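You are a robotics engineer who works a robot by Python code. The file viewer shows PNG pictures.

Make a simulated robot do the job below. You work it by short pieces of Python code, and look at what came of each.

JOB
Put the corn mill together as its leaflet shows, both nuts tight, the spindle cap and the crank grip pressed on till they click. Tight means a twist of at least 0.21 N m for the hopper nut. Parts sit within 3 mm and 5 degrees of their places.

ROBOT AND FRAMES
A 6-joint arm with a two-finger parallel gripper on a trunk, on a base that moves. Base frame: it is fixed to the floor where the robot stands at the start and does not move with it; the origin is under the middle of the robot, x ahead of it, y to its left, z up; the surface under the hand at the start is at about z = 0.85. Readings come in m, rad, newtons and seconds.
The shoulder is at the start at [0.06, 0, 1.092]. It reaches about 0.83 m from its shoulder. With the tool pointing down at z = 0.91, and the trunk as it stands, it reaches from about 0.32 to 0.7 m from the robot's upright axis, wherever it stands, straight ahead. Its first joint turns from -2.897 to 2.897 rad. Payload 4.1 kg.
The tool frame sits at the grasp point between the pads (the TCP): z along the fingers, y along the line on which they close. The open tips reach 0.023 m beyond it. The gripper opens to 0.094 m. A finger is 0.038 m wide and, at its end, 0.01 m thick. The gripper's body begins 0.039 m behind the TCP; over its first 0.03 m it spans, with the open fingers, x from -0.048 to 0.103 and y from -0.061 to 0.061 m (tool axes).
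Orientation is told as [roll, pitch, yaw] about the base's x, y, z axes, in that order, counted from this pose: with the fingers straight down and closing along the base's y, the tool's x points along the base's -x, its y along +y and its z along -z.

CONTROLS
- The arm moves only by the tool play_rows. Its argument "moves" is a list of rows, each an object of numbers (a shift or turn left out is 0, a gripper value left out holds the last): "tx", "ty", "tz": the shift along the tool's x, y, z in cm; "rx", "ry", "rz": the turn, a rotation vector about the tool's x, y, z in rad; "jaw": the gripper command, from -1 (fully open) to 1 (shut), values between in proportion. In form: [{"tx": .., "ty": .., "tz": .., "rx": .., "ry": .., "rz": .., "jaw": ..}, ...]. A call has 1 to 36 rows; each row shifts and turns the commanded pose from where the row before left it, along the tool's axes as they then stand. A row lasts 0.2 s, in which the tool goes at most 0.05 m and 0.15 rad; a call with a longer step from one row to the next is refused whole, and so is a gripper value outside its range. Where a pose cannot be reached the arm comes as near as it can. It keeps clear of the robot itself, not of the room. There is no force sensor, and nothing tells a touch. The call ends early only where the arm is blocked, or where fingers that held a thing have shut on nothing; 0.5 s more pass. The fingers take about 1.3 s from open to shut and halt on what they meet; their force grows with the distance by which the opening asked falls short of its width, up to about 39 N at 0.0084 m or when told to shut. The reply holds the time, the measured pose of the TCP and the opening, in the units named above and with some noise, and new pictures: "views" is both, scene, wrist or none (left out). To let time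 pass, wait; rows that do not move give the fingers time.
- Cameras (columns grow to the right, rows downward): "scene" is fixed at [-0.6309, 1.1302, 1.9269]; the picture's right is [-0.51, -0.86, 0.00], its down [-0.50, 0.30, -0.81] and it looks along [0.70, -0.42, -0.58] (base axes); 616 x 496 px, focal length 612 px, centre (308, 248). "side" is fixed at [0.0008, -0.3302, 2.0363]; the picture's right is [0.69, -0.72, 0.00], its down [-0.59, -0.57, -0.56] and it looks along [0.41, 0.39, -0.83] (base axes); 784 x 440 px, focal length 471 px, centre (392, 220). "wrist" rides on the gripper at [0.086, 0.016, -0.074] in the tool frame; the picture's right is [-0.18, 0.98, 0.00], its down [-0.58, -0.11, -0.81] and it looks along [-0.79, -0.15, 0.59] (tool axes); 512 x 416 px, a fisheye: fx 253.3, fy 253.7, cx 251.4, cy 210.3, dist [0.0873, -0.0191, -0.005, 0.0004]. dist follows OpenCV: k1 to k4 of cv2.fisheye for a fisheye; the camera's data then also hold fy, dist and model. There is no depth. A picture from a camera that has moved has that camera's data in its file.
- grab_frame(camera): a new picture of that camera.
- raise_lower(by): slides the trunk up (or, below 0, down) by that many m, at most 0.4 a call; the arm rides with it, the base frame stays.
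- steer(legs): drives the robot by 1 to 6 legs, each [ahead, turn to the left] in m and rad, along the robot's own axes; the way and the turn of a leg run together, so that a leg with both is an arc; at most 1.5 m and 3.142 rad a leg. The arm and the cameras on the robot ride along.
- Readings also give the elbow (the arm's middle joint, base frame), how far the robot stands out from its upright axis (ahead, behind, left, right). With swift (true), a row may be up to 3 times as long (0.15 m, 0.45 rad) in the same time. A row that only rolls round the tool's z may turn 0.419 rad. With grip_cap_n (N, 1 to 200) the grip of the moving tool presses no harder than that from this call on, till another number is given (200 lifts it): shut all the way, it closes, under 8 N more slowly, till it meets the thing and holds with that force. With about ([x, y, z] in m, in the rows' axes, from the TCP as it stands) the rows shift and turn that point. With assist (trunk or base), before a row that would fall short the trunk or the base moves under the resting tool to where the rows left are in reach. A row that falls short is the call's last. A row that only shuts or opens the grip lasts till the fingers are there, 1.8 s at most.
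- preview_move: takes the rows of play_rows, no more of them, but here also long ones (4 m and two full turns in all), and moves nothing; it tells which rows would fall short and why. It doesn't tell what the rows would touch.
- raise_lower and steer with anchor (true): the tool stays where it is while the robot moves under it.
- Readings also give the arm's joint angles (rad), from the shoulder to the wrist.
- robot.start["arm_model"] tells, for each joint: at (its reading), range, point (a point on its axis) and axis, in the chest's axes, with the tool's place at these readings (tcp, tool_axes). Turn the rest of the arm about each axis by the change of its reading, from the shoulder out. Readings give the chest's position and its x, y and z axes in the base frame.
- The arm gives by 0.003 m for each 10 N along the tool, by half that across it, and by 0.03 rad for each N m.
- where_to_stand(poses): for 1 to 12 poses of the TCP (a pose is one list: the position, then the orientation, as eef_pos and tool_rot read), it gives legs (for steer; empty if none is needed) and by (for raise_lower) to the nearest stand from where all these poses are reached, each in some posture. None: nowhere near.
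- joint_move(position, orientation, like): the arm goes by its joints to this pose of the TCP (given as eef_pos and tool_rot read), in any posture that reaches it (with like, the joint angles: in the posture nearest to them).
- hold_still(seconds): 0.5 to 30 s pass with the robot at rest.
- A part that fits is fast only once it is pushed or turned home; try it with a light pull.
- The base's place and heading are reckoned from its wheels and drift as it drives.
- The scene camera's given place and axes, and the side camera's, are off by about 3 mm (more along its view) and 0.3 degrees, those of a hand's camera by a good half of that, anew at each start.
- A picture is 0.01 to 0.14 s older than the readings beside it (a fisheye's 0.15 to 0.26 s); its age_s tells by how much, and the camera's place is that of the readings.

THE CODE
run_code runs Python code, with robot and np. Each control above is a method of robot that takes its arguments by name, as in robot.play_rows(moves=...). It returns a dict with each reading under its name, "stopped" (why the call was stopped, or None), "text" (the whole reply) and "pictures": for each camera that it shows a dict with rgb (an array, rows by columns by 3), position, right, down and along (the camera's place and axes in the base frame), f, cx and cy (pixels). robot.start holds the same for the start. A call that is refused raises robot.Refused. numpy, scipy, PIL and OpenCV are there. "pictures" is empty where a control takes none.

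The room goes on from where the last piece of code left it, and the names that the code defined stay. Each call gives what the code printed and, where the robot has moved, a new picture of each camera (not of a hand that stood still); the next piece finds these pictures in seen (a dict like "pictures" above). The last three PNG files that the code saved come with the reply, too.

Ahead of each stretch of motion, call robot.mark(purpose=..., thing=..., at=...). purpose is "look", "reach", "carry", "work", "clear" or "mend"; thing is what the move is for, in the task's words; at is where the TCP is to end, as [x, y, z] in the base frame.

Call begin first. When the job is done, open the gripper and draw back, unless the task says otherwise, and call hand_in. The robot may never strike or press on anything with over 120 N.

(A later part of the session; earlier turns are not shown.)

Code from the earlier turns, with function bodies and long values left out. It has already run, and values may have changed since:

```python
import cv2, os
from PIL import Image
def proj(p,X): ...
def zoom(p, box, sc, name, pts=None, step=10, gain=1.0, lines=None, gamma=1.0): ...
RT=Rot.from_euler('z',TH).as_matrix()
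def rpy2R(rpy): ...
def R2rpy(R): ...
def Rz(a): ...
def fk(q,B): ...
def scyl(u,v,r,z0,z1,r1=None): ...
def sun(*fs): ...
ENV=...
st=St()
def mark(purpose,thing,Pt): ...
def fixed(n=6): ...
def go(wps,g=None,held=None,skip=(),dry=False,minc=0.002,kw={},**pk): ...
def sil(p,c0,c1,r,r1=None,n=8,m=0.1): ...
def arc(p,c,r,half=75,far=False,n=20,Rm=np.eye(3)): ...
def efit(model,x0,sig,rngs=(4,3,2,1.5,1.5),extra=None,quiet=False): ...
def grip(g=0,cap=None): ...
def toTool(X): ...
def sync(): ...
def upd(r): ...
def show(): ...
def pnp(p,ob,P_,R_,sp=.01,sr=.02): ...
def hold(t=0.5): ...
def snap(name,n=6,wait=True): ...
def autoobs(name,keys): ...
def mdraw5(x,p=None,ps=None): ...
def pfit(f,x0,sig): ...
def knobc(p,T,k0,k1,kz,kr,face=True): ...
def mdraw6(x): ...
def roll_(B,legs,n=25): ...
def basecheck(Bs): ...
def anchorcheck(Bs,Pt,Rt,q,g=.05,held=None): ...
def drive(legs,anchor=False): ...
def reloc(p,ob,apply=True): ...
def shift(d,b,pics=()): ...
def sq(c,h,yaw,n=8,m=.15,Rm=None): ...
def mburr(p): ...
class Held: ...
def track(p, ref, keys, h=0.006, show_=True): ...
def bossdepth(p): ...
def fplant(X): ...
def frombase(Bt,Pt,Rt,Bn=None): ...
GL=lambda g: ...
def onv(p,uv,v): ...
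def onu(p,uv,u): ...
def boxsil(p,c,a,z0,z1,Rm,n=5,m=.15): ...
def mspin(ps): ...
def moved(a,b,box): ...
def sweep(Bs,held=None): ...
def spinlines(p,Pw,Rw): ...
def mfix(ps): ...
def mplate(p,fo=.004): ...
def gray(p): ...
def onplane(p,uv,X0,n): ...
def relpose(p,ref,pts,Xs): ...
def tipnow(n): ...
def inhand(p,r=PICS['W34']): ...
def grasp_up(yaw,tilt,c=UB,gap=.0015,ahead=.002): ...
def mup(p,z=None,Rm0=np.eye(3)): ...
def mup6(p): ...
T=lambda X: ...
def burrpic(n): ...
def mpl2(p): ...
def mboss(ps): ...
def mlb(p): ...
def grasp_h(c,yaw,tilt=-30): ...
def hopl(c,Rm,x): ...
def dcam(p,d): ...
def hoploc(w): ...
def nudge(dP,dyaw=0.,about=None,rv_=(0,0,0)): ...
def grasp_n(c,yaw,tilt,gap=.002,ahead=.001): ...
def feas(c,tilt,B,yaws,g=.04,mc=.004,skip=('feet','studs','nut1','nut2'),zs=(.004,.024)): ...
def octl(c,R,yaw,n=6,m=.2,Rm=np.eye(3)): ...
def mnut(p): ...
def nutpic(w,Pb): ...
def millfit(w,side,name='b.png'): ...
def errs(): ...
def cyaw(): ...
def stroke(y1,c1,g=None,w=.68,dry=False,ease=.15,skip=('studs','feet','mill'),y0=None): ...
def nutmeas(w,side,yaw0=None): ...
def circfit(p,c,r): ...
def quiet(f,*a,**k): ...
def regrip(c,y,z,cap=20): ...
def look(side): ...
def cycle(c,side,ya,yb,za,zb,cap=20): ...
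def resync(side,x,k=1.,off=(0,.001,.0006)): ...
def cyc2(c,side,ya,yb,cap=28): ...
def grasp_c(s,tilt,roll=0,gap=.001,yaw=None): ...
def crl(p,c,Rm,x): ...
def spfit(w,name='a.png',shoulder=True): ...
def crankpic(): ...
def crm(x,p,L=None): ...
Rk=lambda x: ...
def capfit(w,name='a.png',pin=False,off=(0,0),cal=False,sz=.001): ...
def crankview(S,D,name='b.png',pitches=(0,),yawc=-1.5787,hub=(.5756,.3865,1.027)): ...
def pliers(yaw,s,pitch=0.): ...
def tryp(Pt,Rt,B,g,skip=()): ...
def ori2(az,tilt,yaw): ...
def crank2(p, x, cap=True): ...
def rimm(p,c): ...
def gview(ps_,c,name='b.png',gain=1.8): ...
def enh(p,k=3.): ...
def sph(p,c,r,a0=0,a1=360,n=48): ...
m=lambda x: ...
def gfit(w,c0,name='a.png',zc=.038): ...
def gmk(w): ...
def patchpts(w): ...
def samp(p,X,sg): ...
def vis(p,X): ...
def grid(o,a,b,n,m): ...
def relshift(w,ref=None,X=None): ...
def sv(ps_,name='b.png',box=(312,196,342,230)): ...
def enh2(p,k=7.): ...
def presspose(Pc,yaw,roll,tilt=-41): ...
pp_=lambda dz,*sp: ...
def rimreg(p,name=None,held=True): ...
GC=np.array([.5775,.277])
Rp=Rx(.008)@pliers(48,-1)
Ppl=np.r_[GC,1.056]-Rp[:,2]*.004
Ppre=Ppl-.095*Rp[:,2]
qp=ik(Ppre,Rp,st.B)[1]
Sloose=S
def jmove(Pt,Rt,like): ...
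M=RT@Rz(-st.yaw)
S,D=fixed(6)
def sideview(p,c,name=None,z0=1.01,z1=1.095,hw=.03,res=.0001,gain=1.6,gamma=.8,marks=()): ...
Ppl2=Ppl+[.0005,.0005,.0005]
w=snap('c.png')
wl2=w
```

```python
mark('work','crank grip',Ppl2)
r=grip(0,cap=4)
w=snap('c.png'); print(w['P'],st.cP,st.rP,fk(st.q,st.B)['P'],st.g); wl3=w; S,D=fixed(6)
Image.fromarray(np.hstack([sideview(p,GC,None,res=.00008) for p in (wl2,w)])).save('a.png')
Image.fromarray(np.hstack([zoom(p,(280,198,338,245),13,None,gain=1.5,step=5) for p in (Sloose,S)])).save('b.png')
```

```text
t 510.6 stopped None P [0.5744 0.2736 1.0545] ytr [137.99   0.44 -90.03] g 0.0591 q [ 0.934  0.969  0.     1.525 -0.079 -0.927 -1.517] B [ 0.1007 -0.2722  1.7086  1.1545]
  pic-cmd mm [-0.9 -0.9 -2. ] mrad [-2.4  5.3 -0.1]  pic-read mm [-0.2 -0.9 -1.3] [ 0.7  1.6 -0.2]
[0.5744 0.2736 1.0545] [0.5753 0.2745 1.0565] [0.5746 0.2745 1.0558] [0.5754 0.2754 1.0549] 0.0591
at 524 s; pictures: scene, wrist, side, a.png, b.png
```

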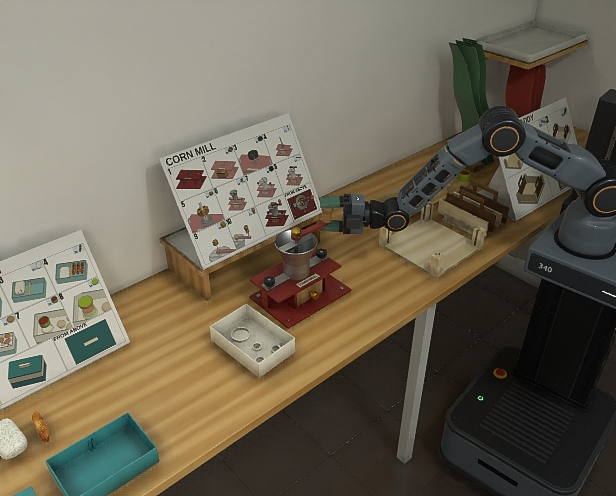

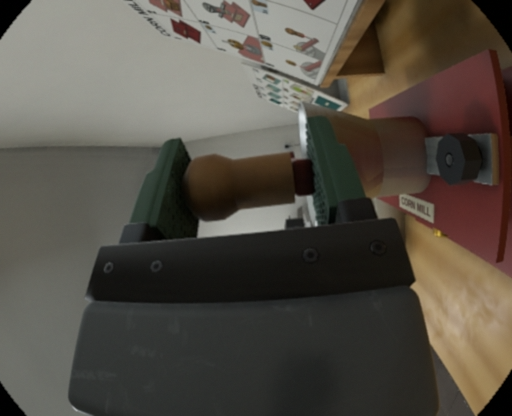

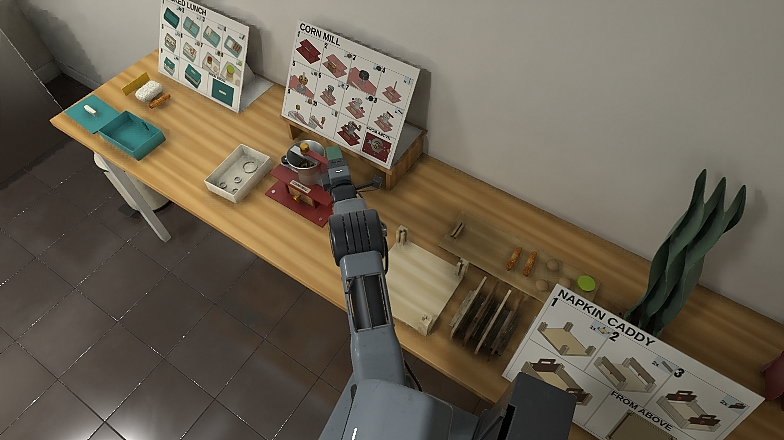

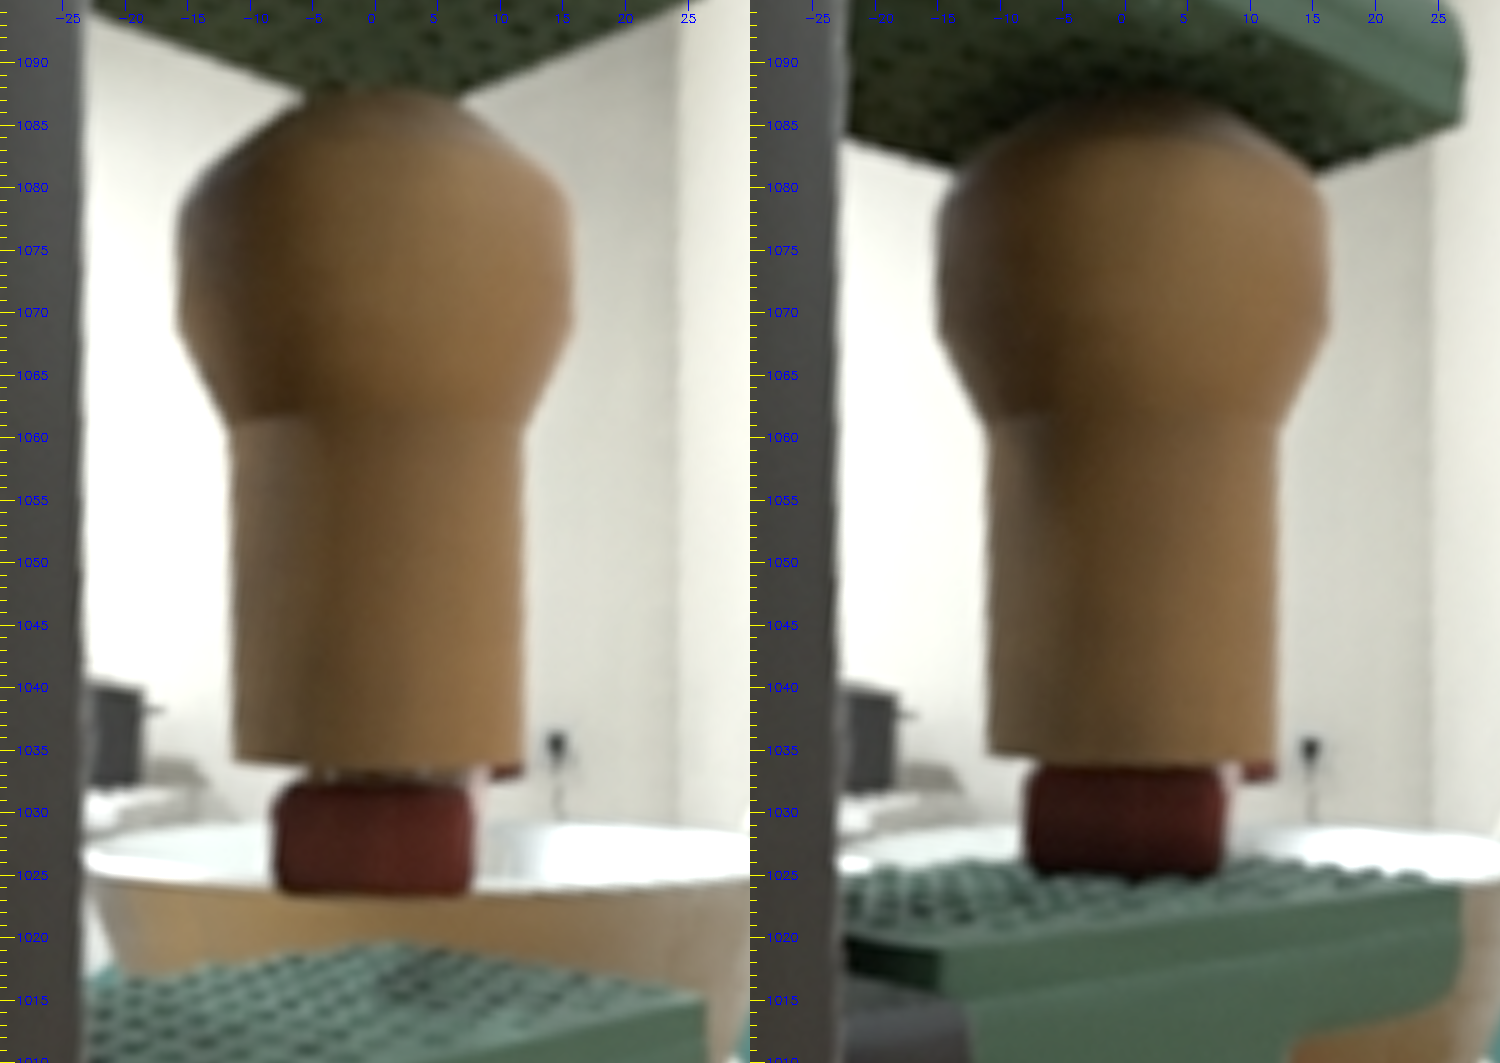

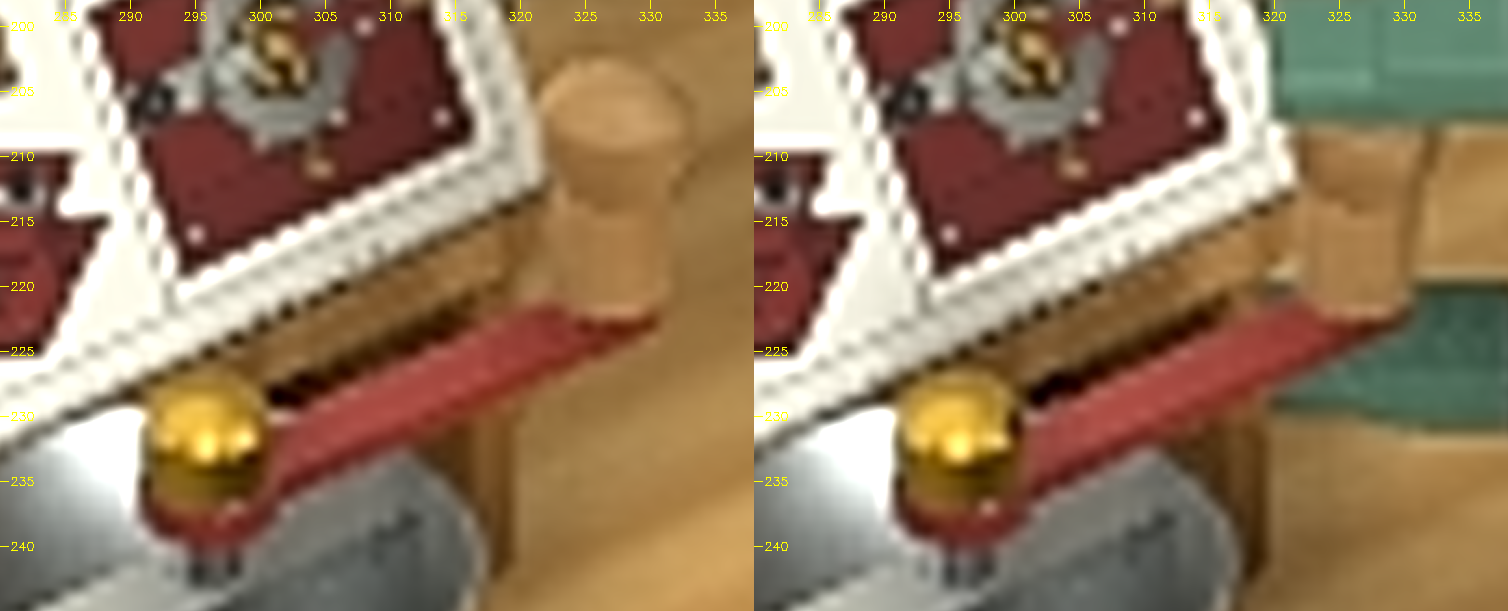

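```python
r=grip(0,cap=16); print(st.g)
r=grip(0,cap=200); print(st.g)
w=snap('c.png',n=3); print(w['P'],st.cP,st.rP,fk(st.q,st.B)['P'],st.g); wl4=w; S,D=fixed(2)
Image.fromarray(np.hstack([sideview(p,GC,None,res=.00008) for p in (wl3,w)])).save('a.png')
Image.fromarray(np.hstack([zoom(p,(280,198,338,245),13,None,gain=1.5,step=5) for p in (Sloose,S)])).save('b.png')
```

```text
t 526.9 stopped None P [0.5741 0.2734 1.055 ] ytr [137.99   0.49 -90.08] g 0.0589 q [ 0.934  0.967  0.     1.527 -0.079 -0.929 -1.515] B [ 0.1007 -0.2722  1.7086  1.1545]
  pic-cmd mm [-1.2 -1.1 -1.4] mrad [-1.2  5.4 -0.2]  pic-read mm [-0.2 -0.9 -1.4] [-1.6  0.8  0.8]
0.0589
t 528.5 stopped None P [0.5741 0.2735 1.0548] ytr [137.98   0.55 -90.16] g 0.0585 q [ 0.934  0.969  0.     1.525 -0.079 -0.93  -1.515] B [ 0.1007 -0.2723  1.7086  1.1545]
  pic-cmd mm [-1.2 -1.  -1.6] mrad [ 0.5  5.3 -0.3]  pic-read mm [-0.2 -0.9 -1.3] [-1.4  2.1  0.7]
0.0585
[0.5741 0.2735 1.0548] [0.5753 0.2745 1.0565] [0.5743 0.2744 1.0561] [0.5756 0.2751 1.0555] 0.0584
at 535 s; pictures: scene, wrist, side, a.png, b.png
```

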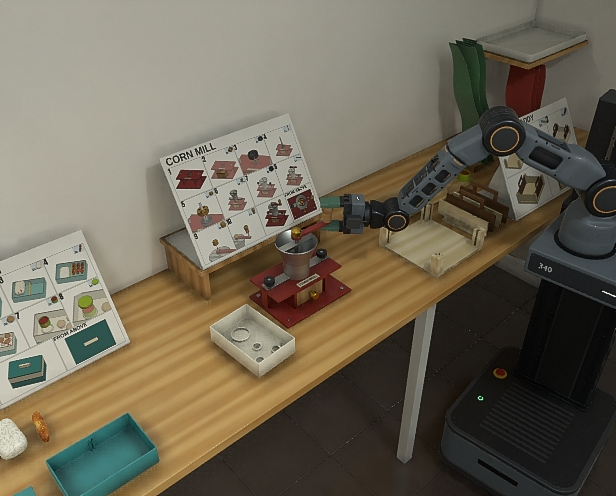

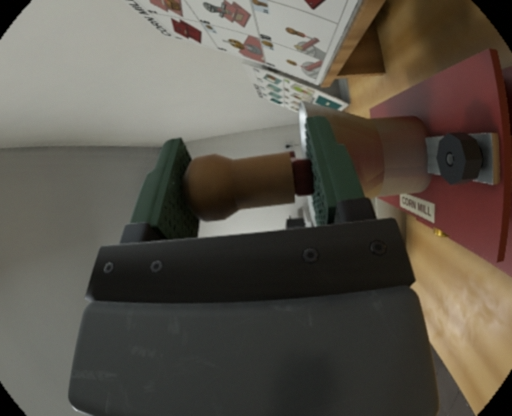

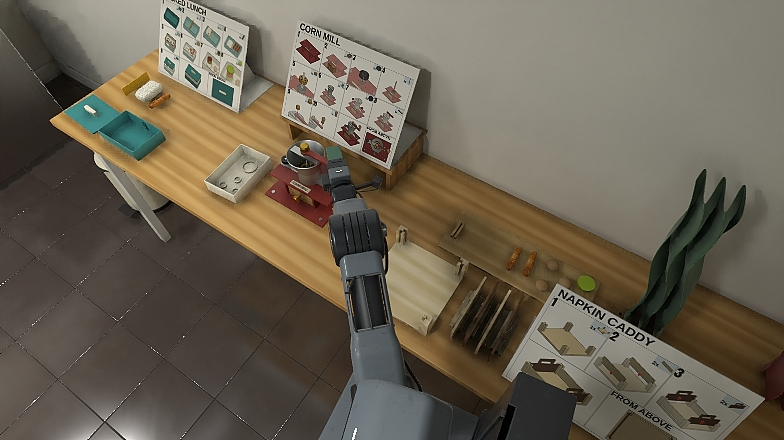

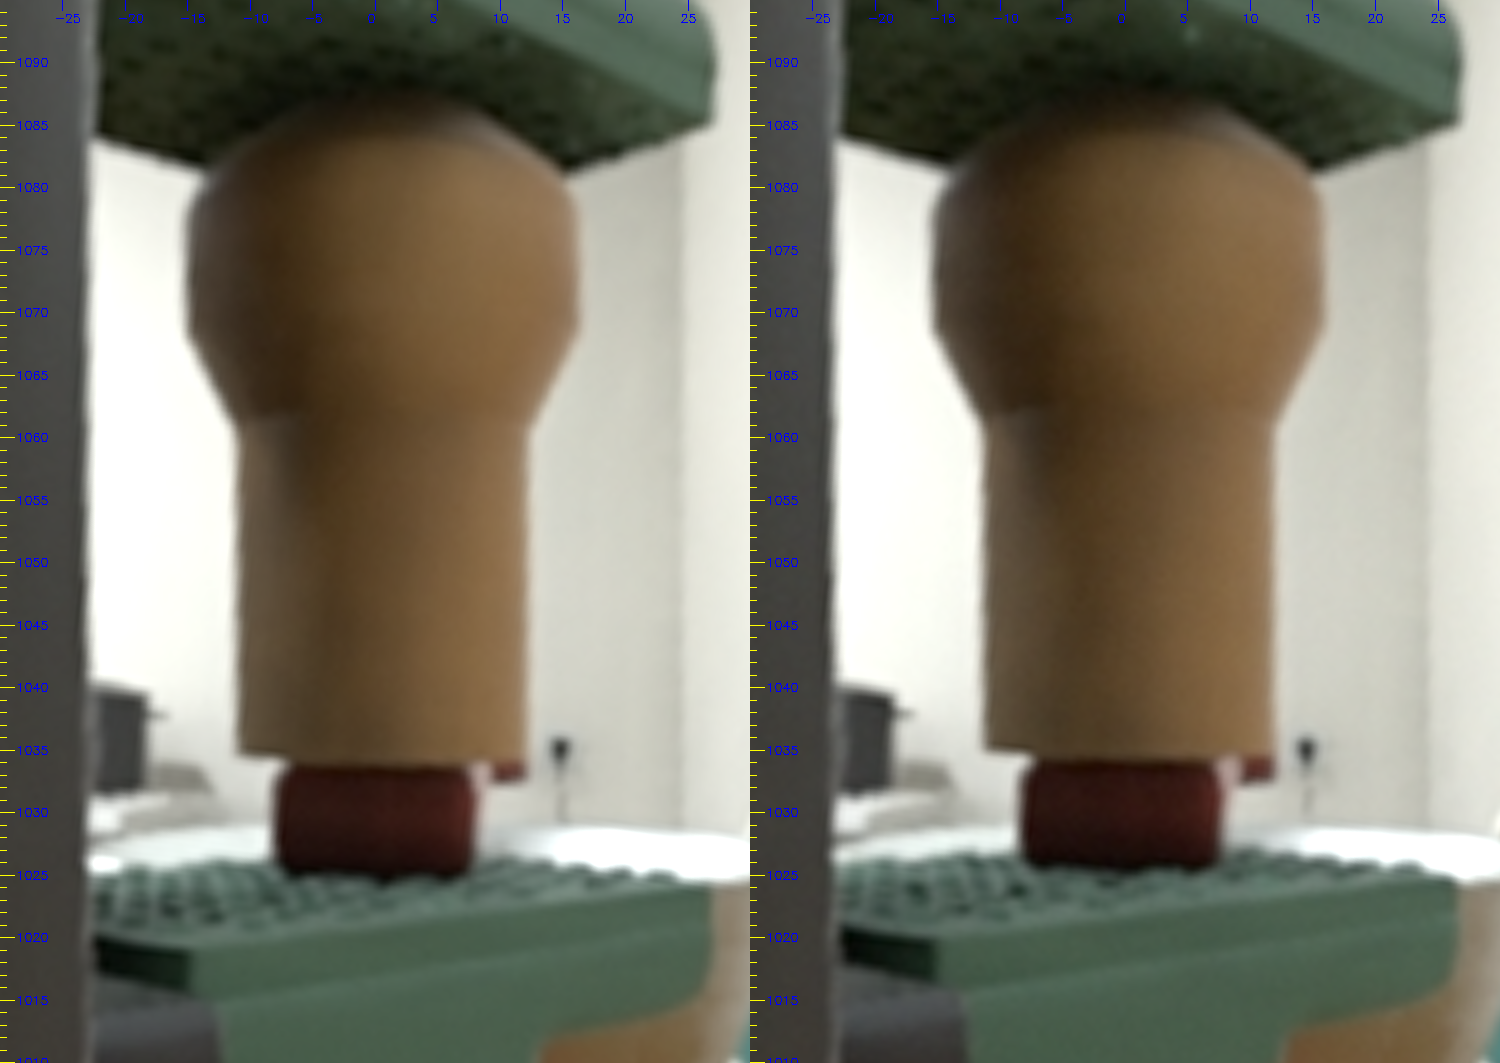

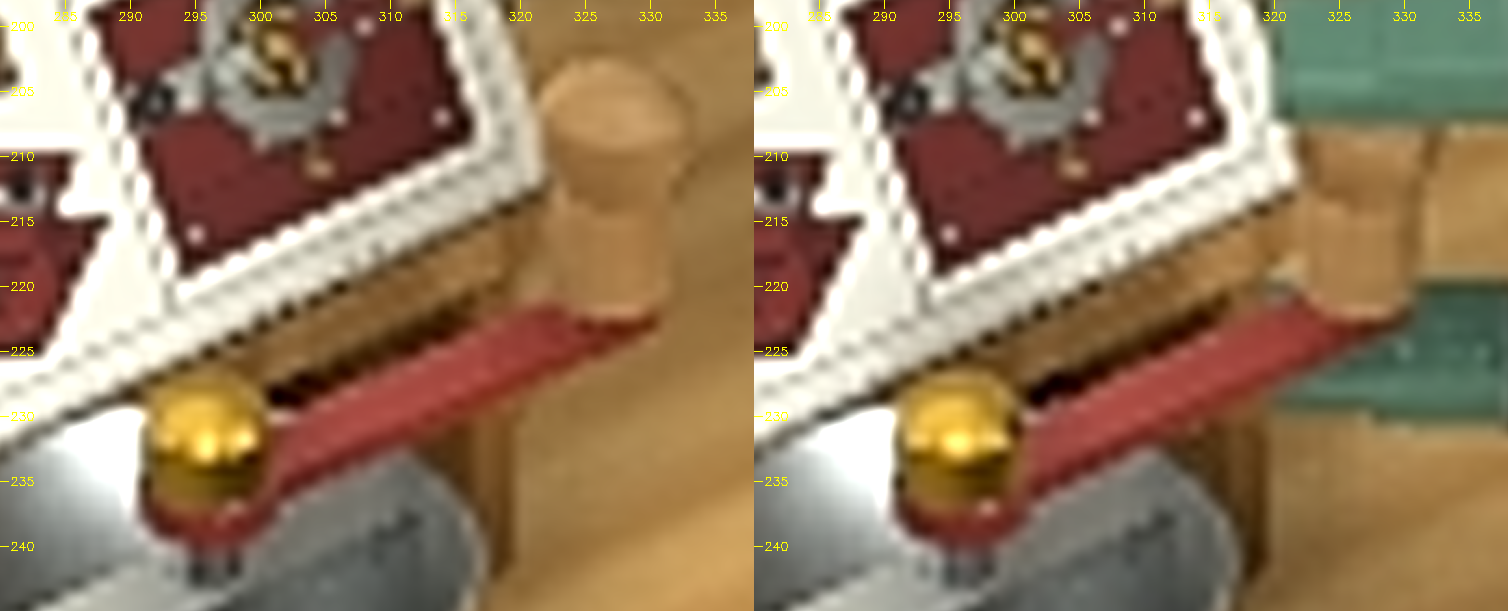

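```python
mark('clear','crank grip',Ppl2)
r=grip(.088)
w=snap('c.png',n=4); print(st.g); wl5=w; S,D=fixed(3)
Image.fromarray(np.hstack([sideview(p,GC,None,res=.00008) for p in (wl2,w)])).save('a.png')
Image.fromarray(np.hstack([zoom(p,(280,198,338,245),13,None,gain=1.5,step=5) for p in (Sloose,S)])).save('b.png')
```

```text
t 536.8 stopped None P [0.5742 0.2735 1.0548] ytr [137.98   0.55 -90.16] g 0.0883 q [ 0.934  0.969  0.     1.525 -0.079 -0.93  -1.515] B [ 0.1007 -0.2723  1.7086  1.1545]
  pic-cmd mm [-1.1 -1.  -1.6] mrad [ 0.5  5.3 -0.3]  pic-read mm [-0.2 -0.9 -1.2] [-1.4  2.1  0.7]
0.0883
at 537 s; pictures: scene, wrist, side, a.png, b.png
```

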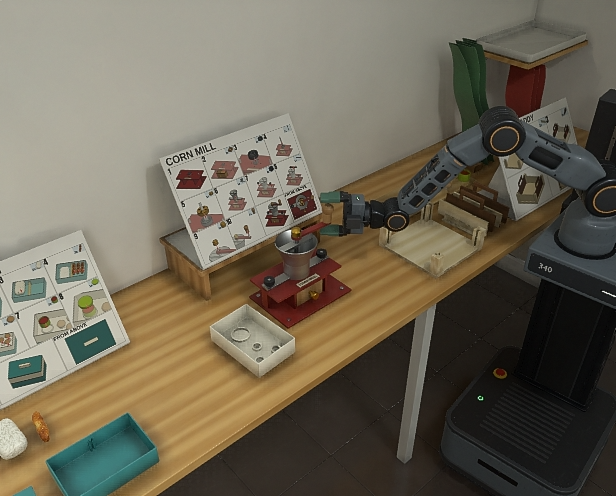

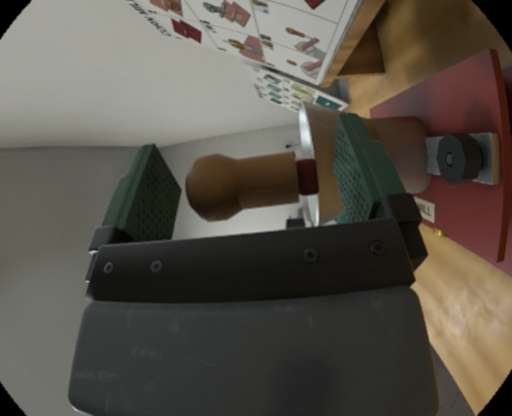

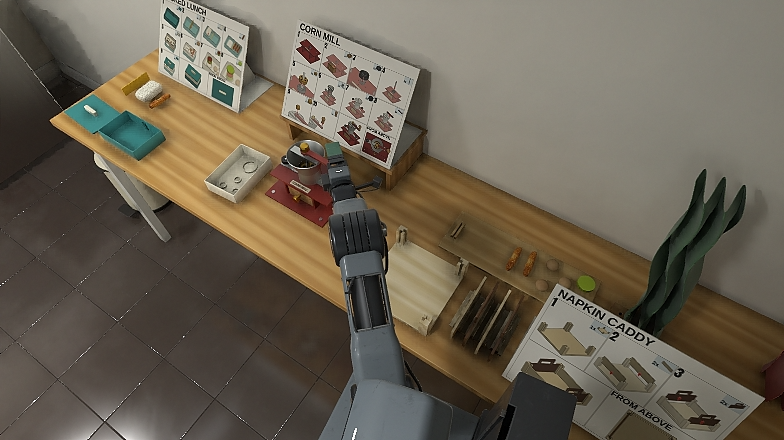

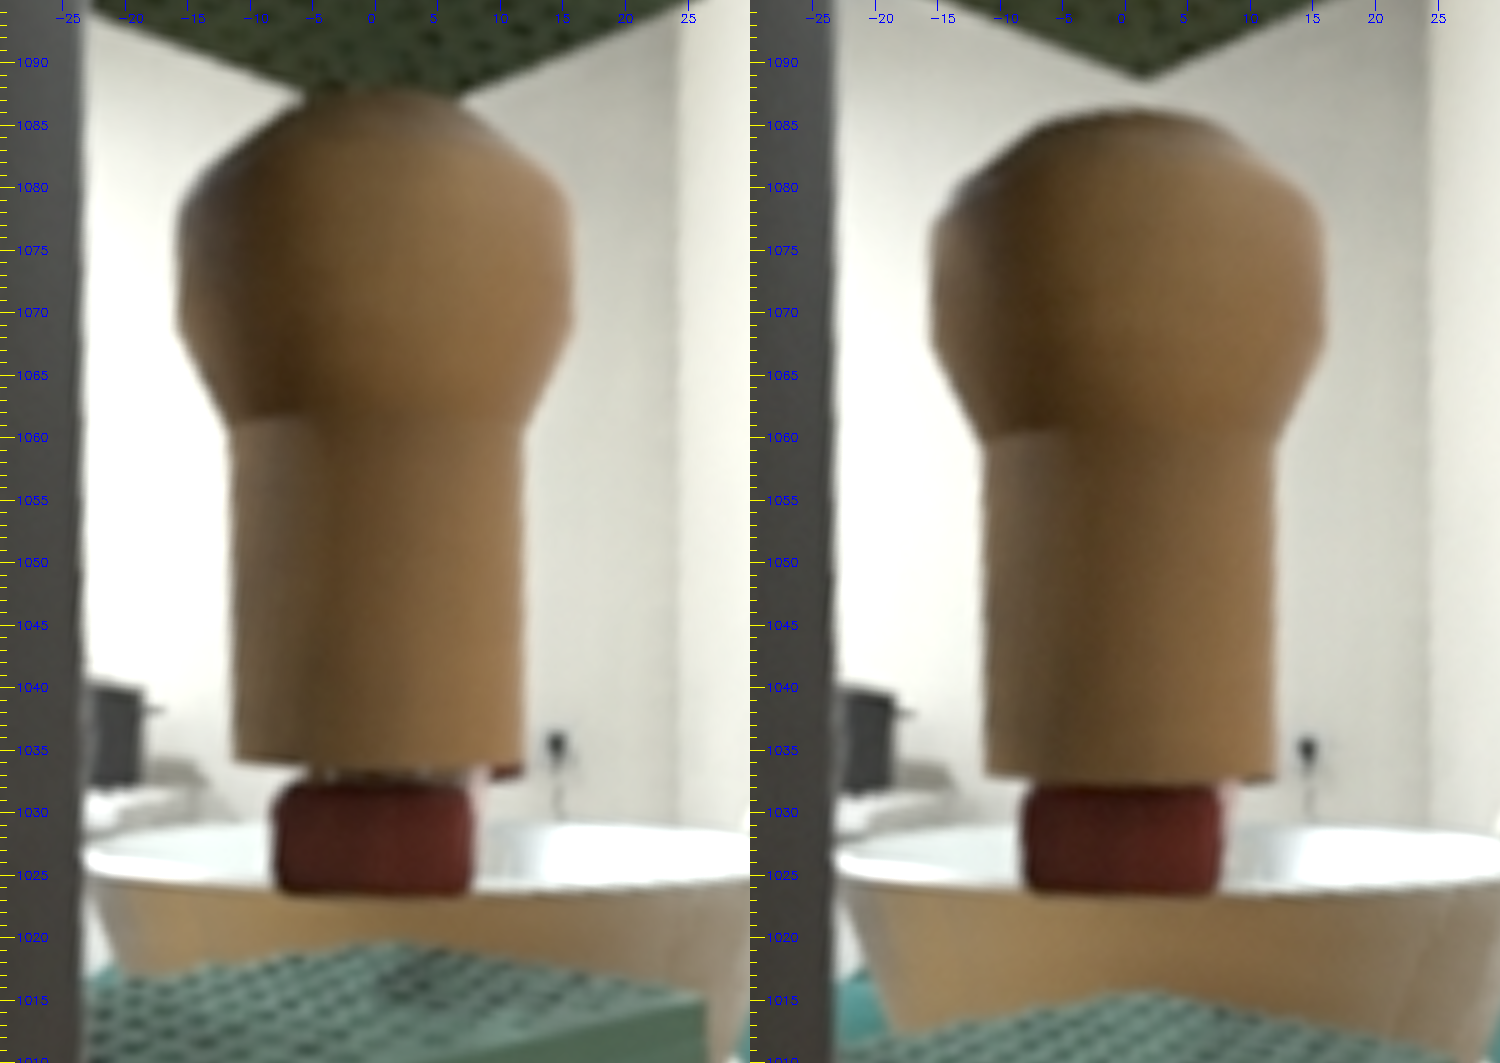

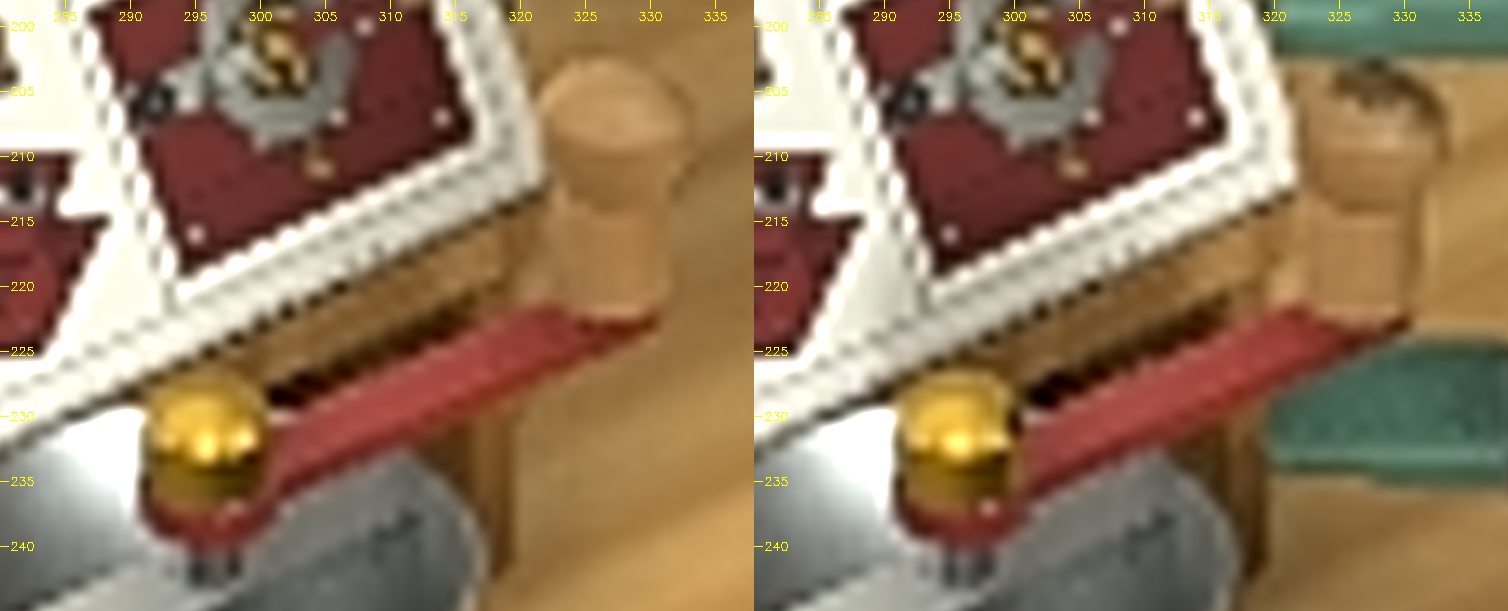

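```python
Rs=[Rp@Rz(np.radians(a)) for a in (-45,-90)]; print(Rs[1][:,0])
P1=Ppl2+[0,0,.001]; P2=Ppl2+[0,0,.011]+.0003*Rp[:,0]
wps=[(P1,Rs[0]),(P2,Rs[1])]
ps=go(wps,g=([0,.55,1],[.088,.088,.055]),dry=True,blend=.05)
```

```text
[ 0.    -0.008  1.   ]
limit at 14 [ 0.9355  0.9426  0.      1.5375 -0.0816 -0.9169 -2.9794]
limit at 15 [ 0.9356  0.9402  0.      1.5384 -0.0817 -0.9154 -3.0593]
limit at 16 [ 0.9356  0.9394  0.      1.5387 -0.0818 -0.9149 -3.0859]
n 17 qend [ 0.94  0.94  0.    1.54 -0.08 -0.91 -3.09] max dq 0.11 min|q6| 0.91 min q4 1.53
[(('fing', 'crank'), (0.0091, 4)), (('fing', 'grip'), (0.0111, 16)), (('body', 'grip'), (0.0263, 16)), (('fing', 'hopper'), (0.0264, 0)), (('body', 'crank'), (0.0298, 0))]
at 537 s; pictures: none, as the robot has not moved
```

```python
Rs=[Rz(np.radians(b))@Rp@Rz(np.radians(a)) for a,b in ((-45,7),(-90,14))]
gc=Ppl2+.004*Rp[:,2]+[.0006,0,0]
P1=gc-.004*Rs[0][:,2]+[0,0,.001]; P2=gc-.004*Rs[1][:,2]+[0,0,.012]
wps=[(P1,Rs[0]),(P2,Rs[1])]
mark('reach','crank grip',P2)
r=go(wps,g=([0,.55,1],[.088,.088,.055]),blend=.05,minc=.007)
w=snap('c.png',n=4); S,D=fixed(3)
hc=np.r_[GC,1.0765]
we=enh(w,2.)
m=lambda x:[(we,l) for l in sil(w,np.r_[x[:2],1.0675],np.r_[x[:2],1.076],x[2],n=8)+[arc(w,np.r_[x[:2],1.076],x[2],70,True)]]
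xh=efit(m,[*GC,.0157],[.002,.002,.0003],rngs=(5,3,2,1.5)); print('head in tool',toTool(np.r_[xh[:2],1.072])*1000)
zoom(w,(130,60,350,250),5.5,'a.png',gain=1.6,step=20,lines=[proj(w,l) for _,l in m(xh)])
```

```text
n 17 qend [ 1.02  0.96  0.    1.49 -0.49 -0.95 -2.83] max dq 0.1 min|q6| 0.93 min q4 1.49
[(('fing', 'crank'), (0.0093, 4)), (('fing', 'grip'), (0.0107, 16)), (('body', 'grip'), (0.026, 14)), (('fing', 'hopper'), (0.0264, 0)), (('body', 'crank'), (0.0294, 5))]
t 540.9 stopped None P [0.5753 0.2726 1.0698] ytr [168.36 -89.81 -73.33] g 0.0554 q [ 1.016  0.96   0.     1.485 -0.489 -0.935 -2.833] B [ 0.1005 -0.2723  1.7086  1.1545]
  pic-cmd mm [-1.5 -1.4  1.3] mrad [-7.1  1.4 -5.3]  pic-read mm [-0.2 -1.7  1.1] [-1.5  1.6 -3.2]
fit [0.57859, 0.27802, 0.01612] 
  sd [8e-05, 0.00012, 6e-05] n 35 med px 0.32
head in tool [ 2.9994 -0.8013  6.0026]
at 541 s; pictures: scene, wrist, side, a.png
```

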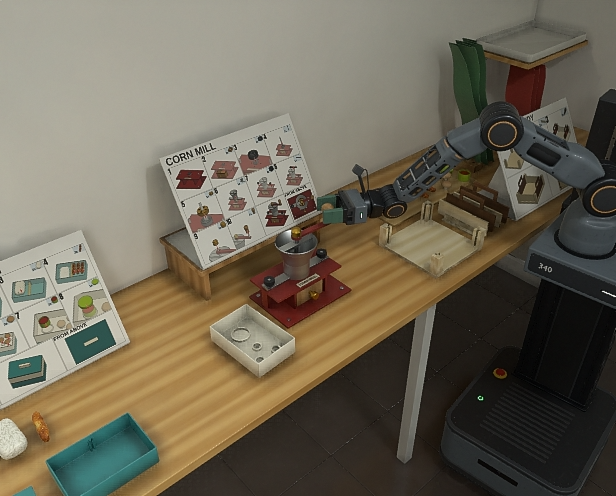

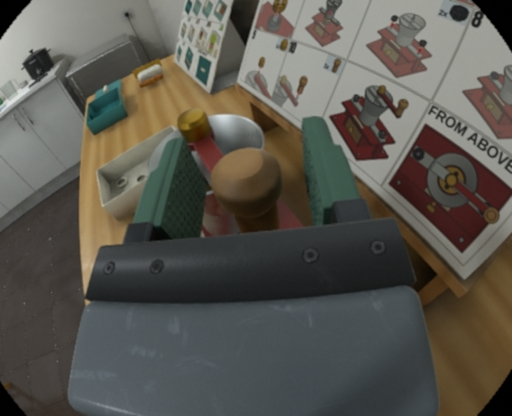

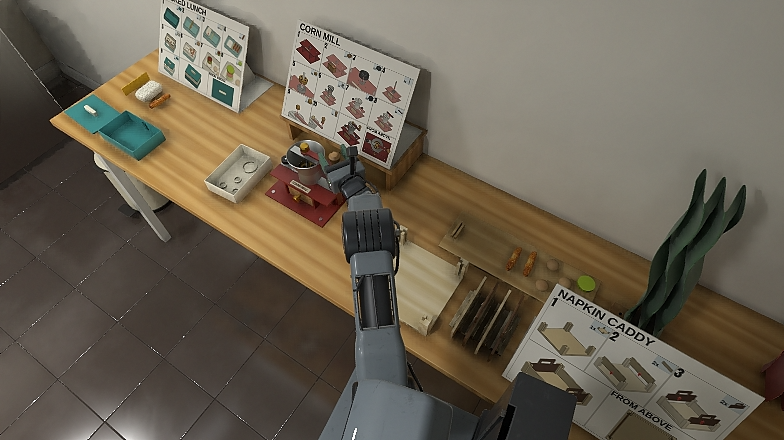

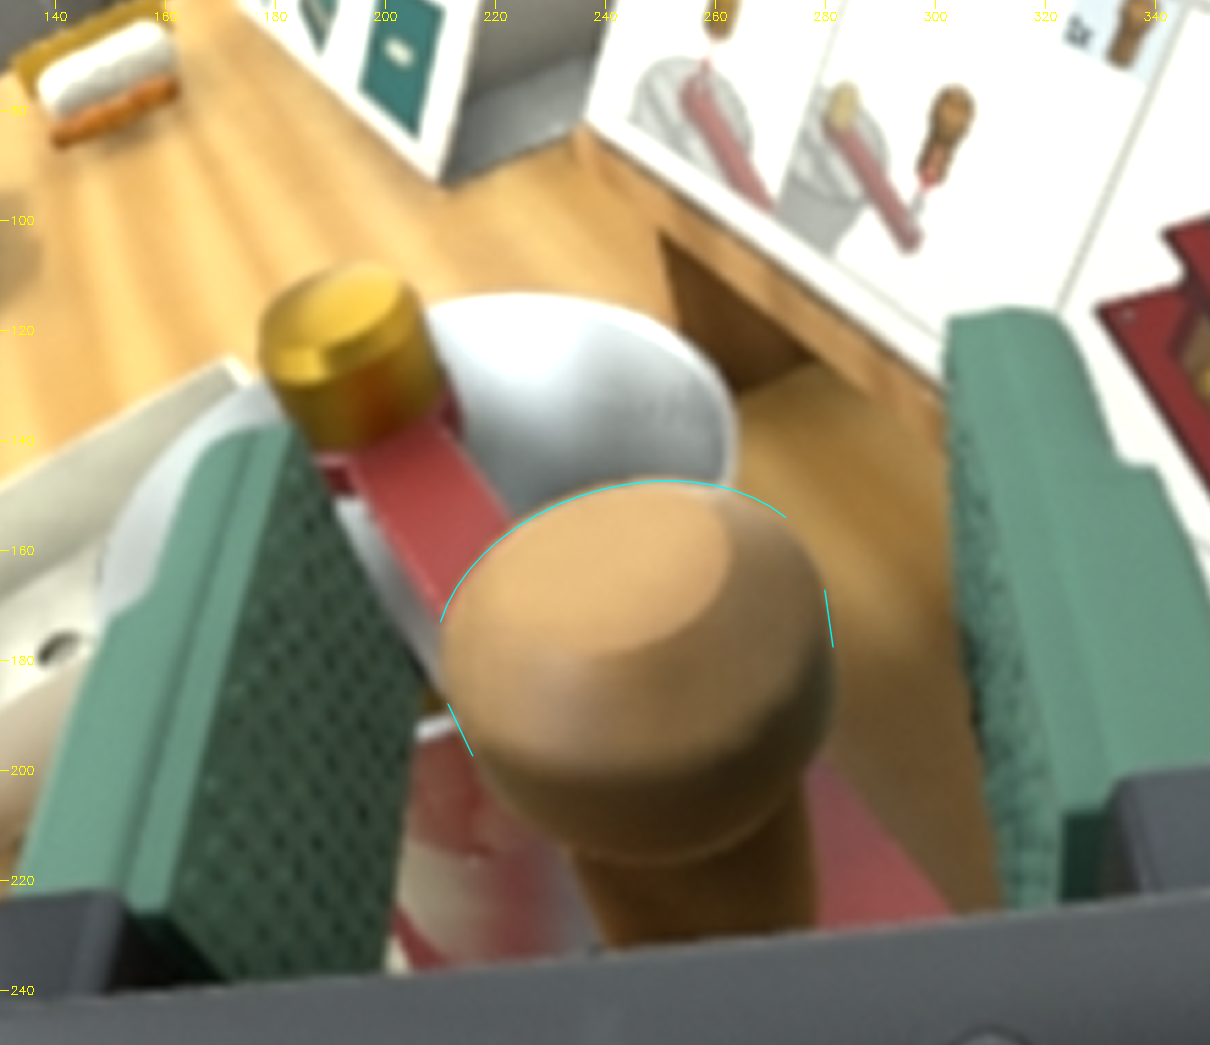

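```python
mark('work','crank grip',st.cP+[0,0,.003])
r=grip(0,cap=1.6)
for i in range(8):
    if st.g<.0325: break
    hold(1.)
print(st.g)
w=snap('c.png',n=3,wait=False); wp0=w; S,D=fixed(2); Sp0,Dp0=S,D
assert .03<st.g<.0325
r=go([(st.cP+[0,0,.0035],st.cR,.005)],skip=('grip','crank'))
w=snap('c.png',n=3); wp1=w; S,D=fixed(2); Sp1,Dp1=S,D; print(wp0['P'],wp1['P'],wp0['rP'],wp1['rP'])
Image.fromarray(np.hstack([zoom(p,(170,100,290,232),6.3,None,gain=1.7,step=10) for p in (wp0,wp1)])).save('a.png')
Image.fromarray(np.hstack([zoom(p,(280,198,338,245),13,None,gain=1.5,step=5) for p in (Sp0,Sp1)])).save('b.png')
```

```text
t 543.3 stopped None P [0.5749 0.2726 1.0682] ytr [  96.61  -89.58 -145.2 ] g 0.0313 q [ 1.018  0.963  0.     1.485 -0.485 -0.948 -2.836] B [ 0.1007 -0.2723  1.7086  1.1544]
  pic-cmd mm [-1.8 -1.3 -0.3] mrad [-0.5 -1.1 -3.2]  pic-read mm [-1.3 -1.7 -0.6] [-1.5  1.4 -0.1]
0.0313
n 5 qend [ 1.02  0.95  0.    1.49 -0.49 -0.94 -2.83] max dq 0.01 min|q6| 0.94 min q4 1.49
[]
t 544.4 stopped None P [0.5762 0.2726 1.0719] ytr [  88.73  -89.49 -152.99] g 0.0313 q [ 1.018  0.956  0.     1.485 -0.487 -0.939 -2.831] B [ 0.1007 -0.272   1.7086  1.1544]
  pic-cmd mm [-0.5 -1.3 -0.1] mrad [ 1.1 -2.1 -4.9]  pic-read mm [-0.5 -3.   0.1] [ 0.1  0.1 -3.8]
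[0.5749 0.2726 1.0682] [0.5763 0.2726 1.0718] [0.5762 0.2744 1.0688] [0.5768 0.2756 1.0717]
at 545 s; pictures: scene, wrist, side, a.png, b.png
```

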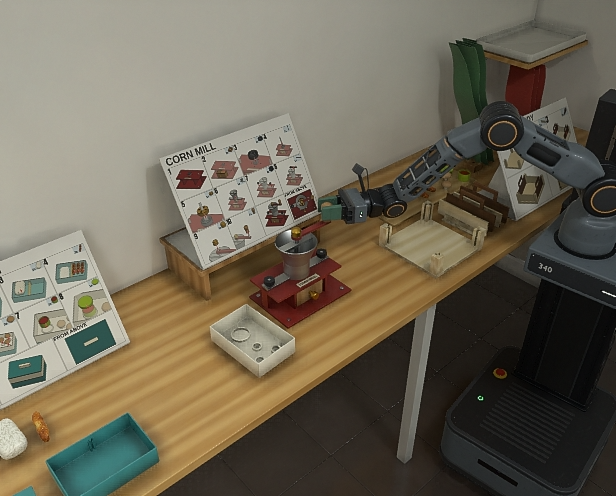

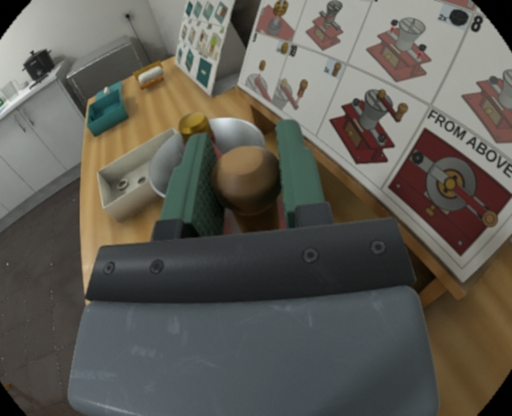

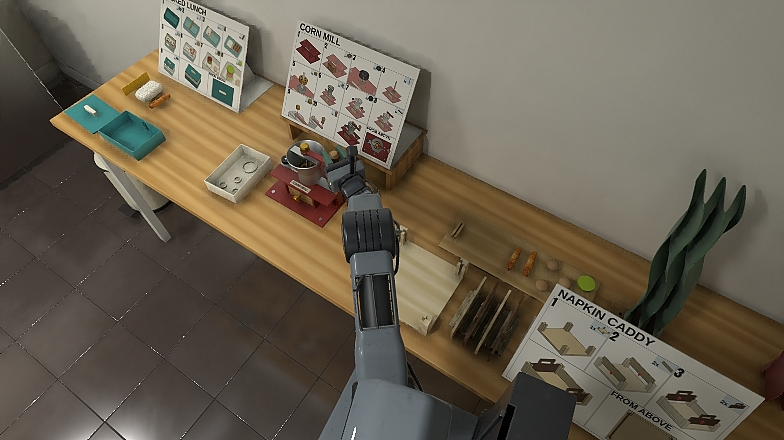

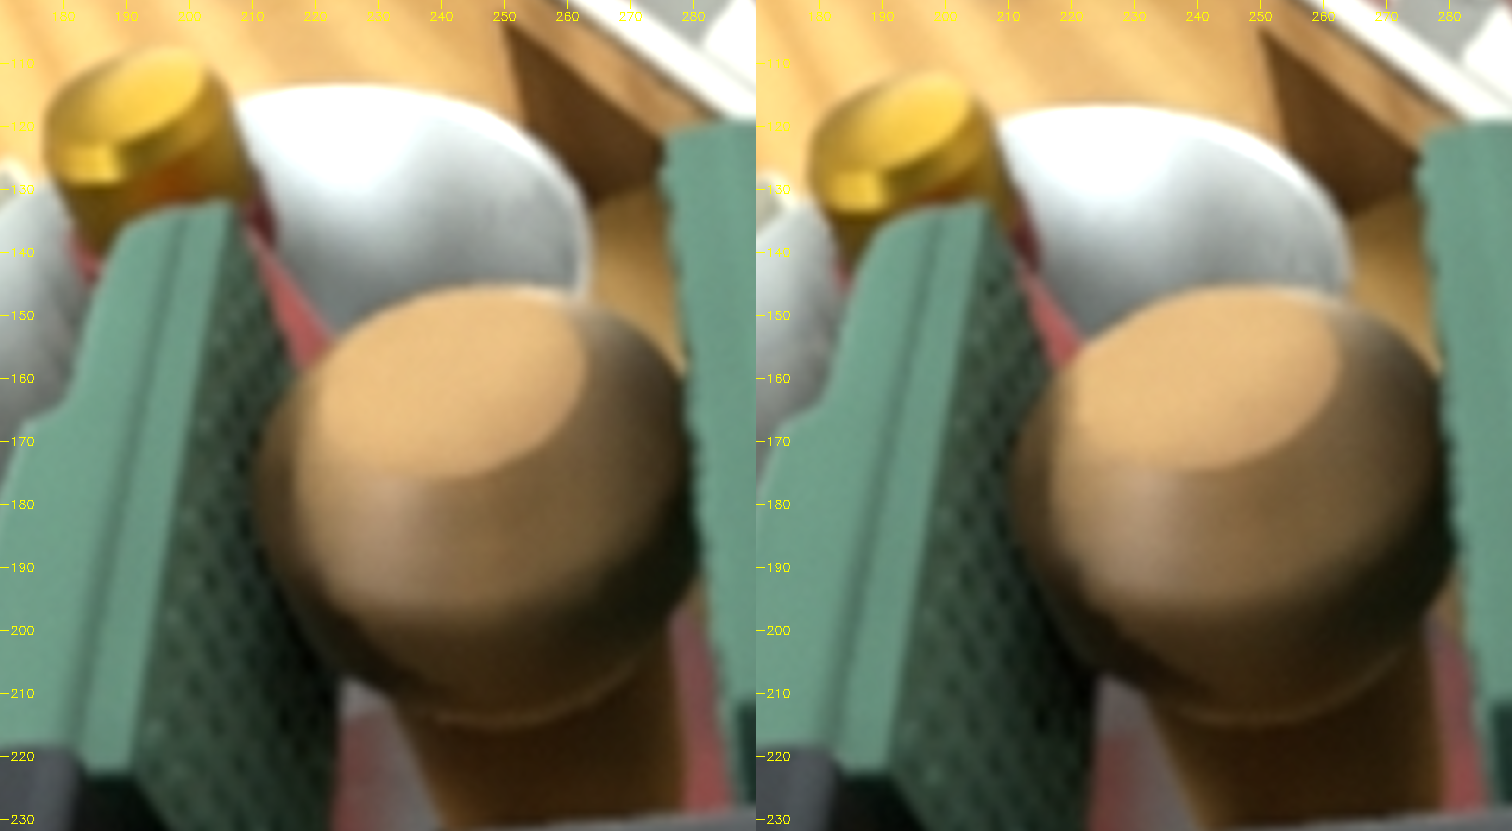

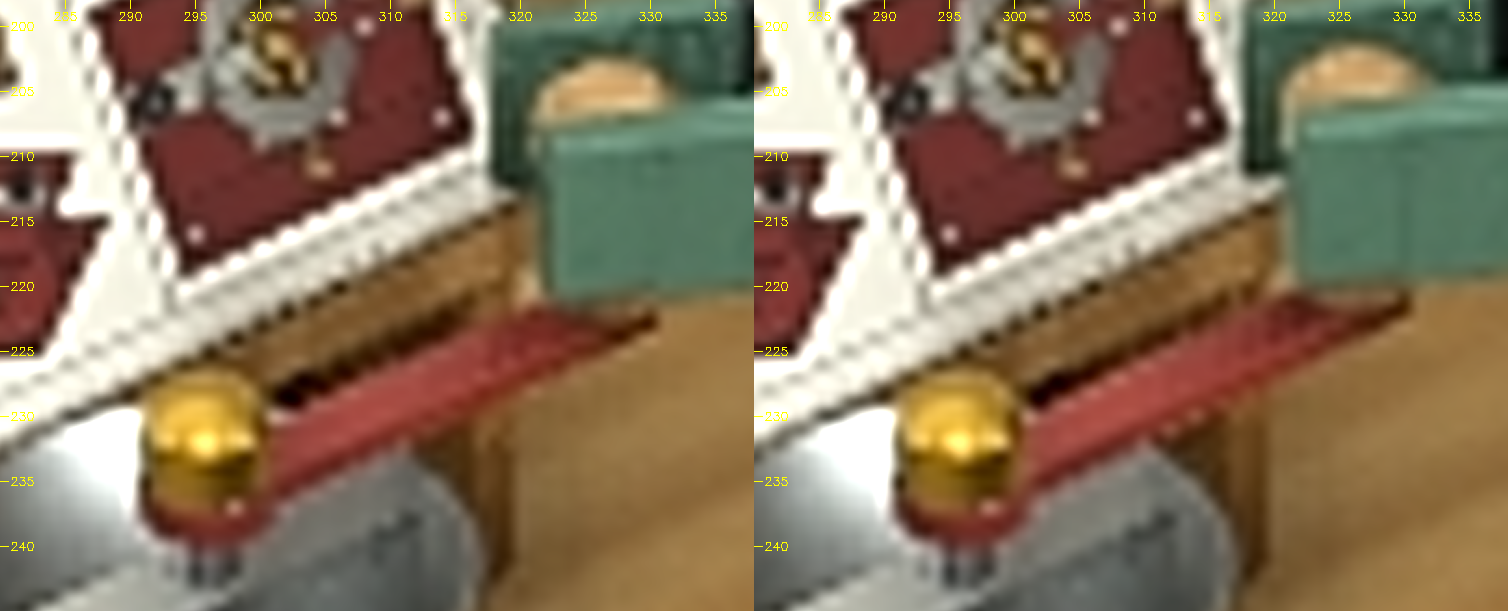

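```python
r=go([(st.cP+[-.0005,0,-.003],st.cR,.006)],skip=('grip','crank'))
Pend=st.cP-.13*st.cR[:,2]+[-.03,0,.06]
mark('clear','crank grip',Pend)
r=grip(.07,cap=200); assert st.g>.06
r=go([(st.cP-.06*st.cR[:,2]+[0,0,.012],st.cR,.1),(Pend,st.cR,.15)],g=.094,blend=.03,minc=.006)
w=snap('c.png'); S,D=fixed(8); Sf,Df=S,D
Image.fromarray(np.clip(w['fl']*1.3,0,255).astype(np.uint8)).resize((1280,1040),Image.BICUBIC).save('c.png')
zoom(S,(235,185,365,335),8,'a.png',gain=1.5,step=20); zoom(D,(255,125,370,235),9,'b.png',gain=1.5,step=20)
```

```text
n 4 qend [ 1.02  0.96  0.    1.49 -0.49 -0.95 -2.83] max dq 0.01 min|q6| 0.94 min q4 1.49
[]
t 545.8 stopped None P [0.5749 0.2726 1.069 ] ytr [ 100.    -89.43 -141.81] g 0.0313 q [ 1.018  0.963  0.     1.485 -0.485 -0.946 -2.834] B [ 0.1007 -0.2721  1.7086  1.1545]
  pic-cmd mm [-1.3 -1.3  0. ] mrad [ 2.  -0.2 -3.3]  pic-read mm [-0.9 -0.5  0.1] [-0.   2.5 -0.1]
t 546.7 stopped None P [0.5747 0.2716 1.0686] ytr [  92.82  -89.46 -148.88] g 0.0702 q [ 1.018  0.962  0.     1.489 -0.485 -0.949 -2.836] B [ 0.1007 -0.2723  1.7086  1.1545]
  pic-cmd mm [-1.5 -2.3 -0.4] mrad [ 1.6 -1.4 -5.3]  pic-read mm [-1.6 -1.5 -0.1] [-1.4  1.3 -4.1]
n 9 qend [ 1.1   0.52  0.    2.13 -0.52 -1.14 -2.9 ] max dq 0.11 min|q6| 0.95 min q4 1.49
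[(('fing', 'crank'), (0.0179, 0)), (('fing', 'grip'), (0.0187, 0)), (('body', 'grip'), (0.0262, 0))]
t 548.8 stopped None P [0.4843 0.1583 1.1287] ytr [ 117.35  -89.66 -124.37] g 0.0937 q [ 1.096  0.52   0.     2.129 -0.518 -1.138 -2.901] B [ 0.1008 -0.2723  1.7086  1.1544]
  pic-cmd mm [-0.9 -0.9  0.5] mrad [-2.4  0.9 -4.9]  pic-read mm [-1.1 -1.7 -0.9] [-0.1  0.6 -2.8]
at 549 s; pictures: scene, wrist, side, c.png, a.png, b.png
```

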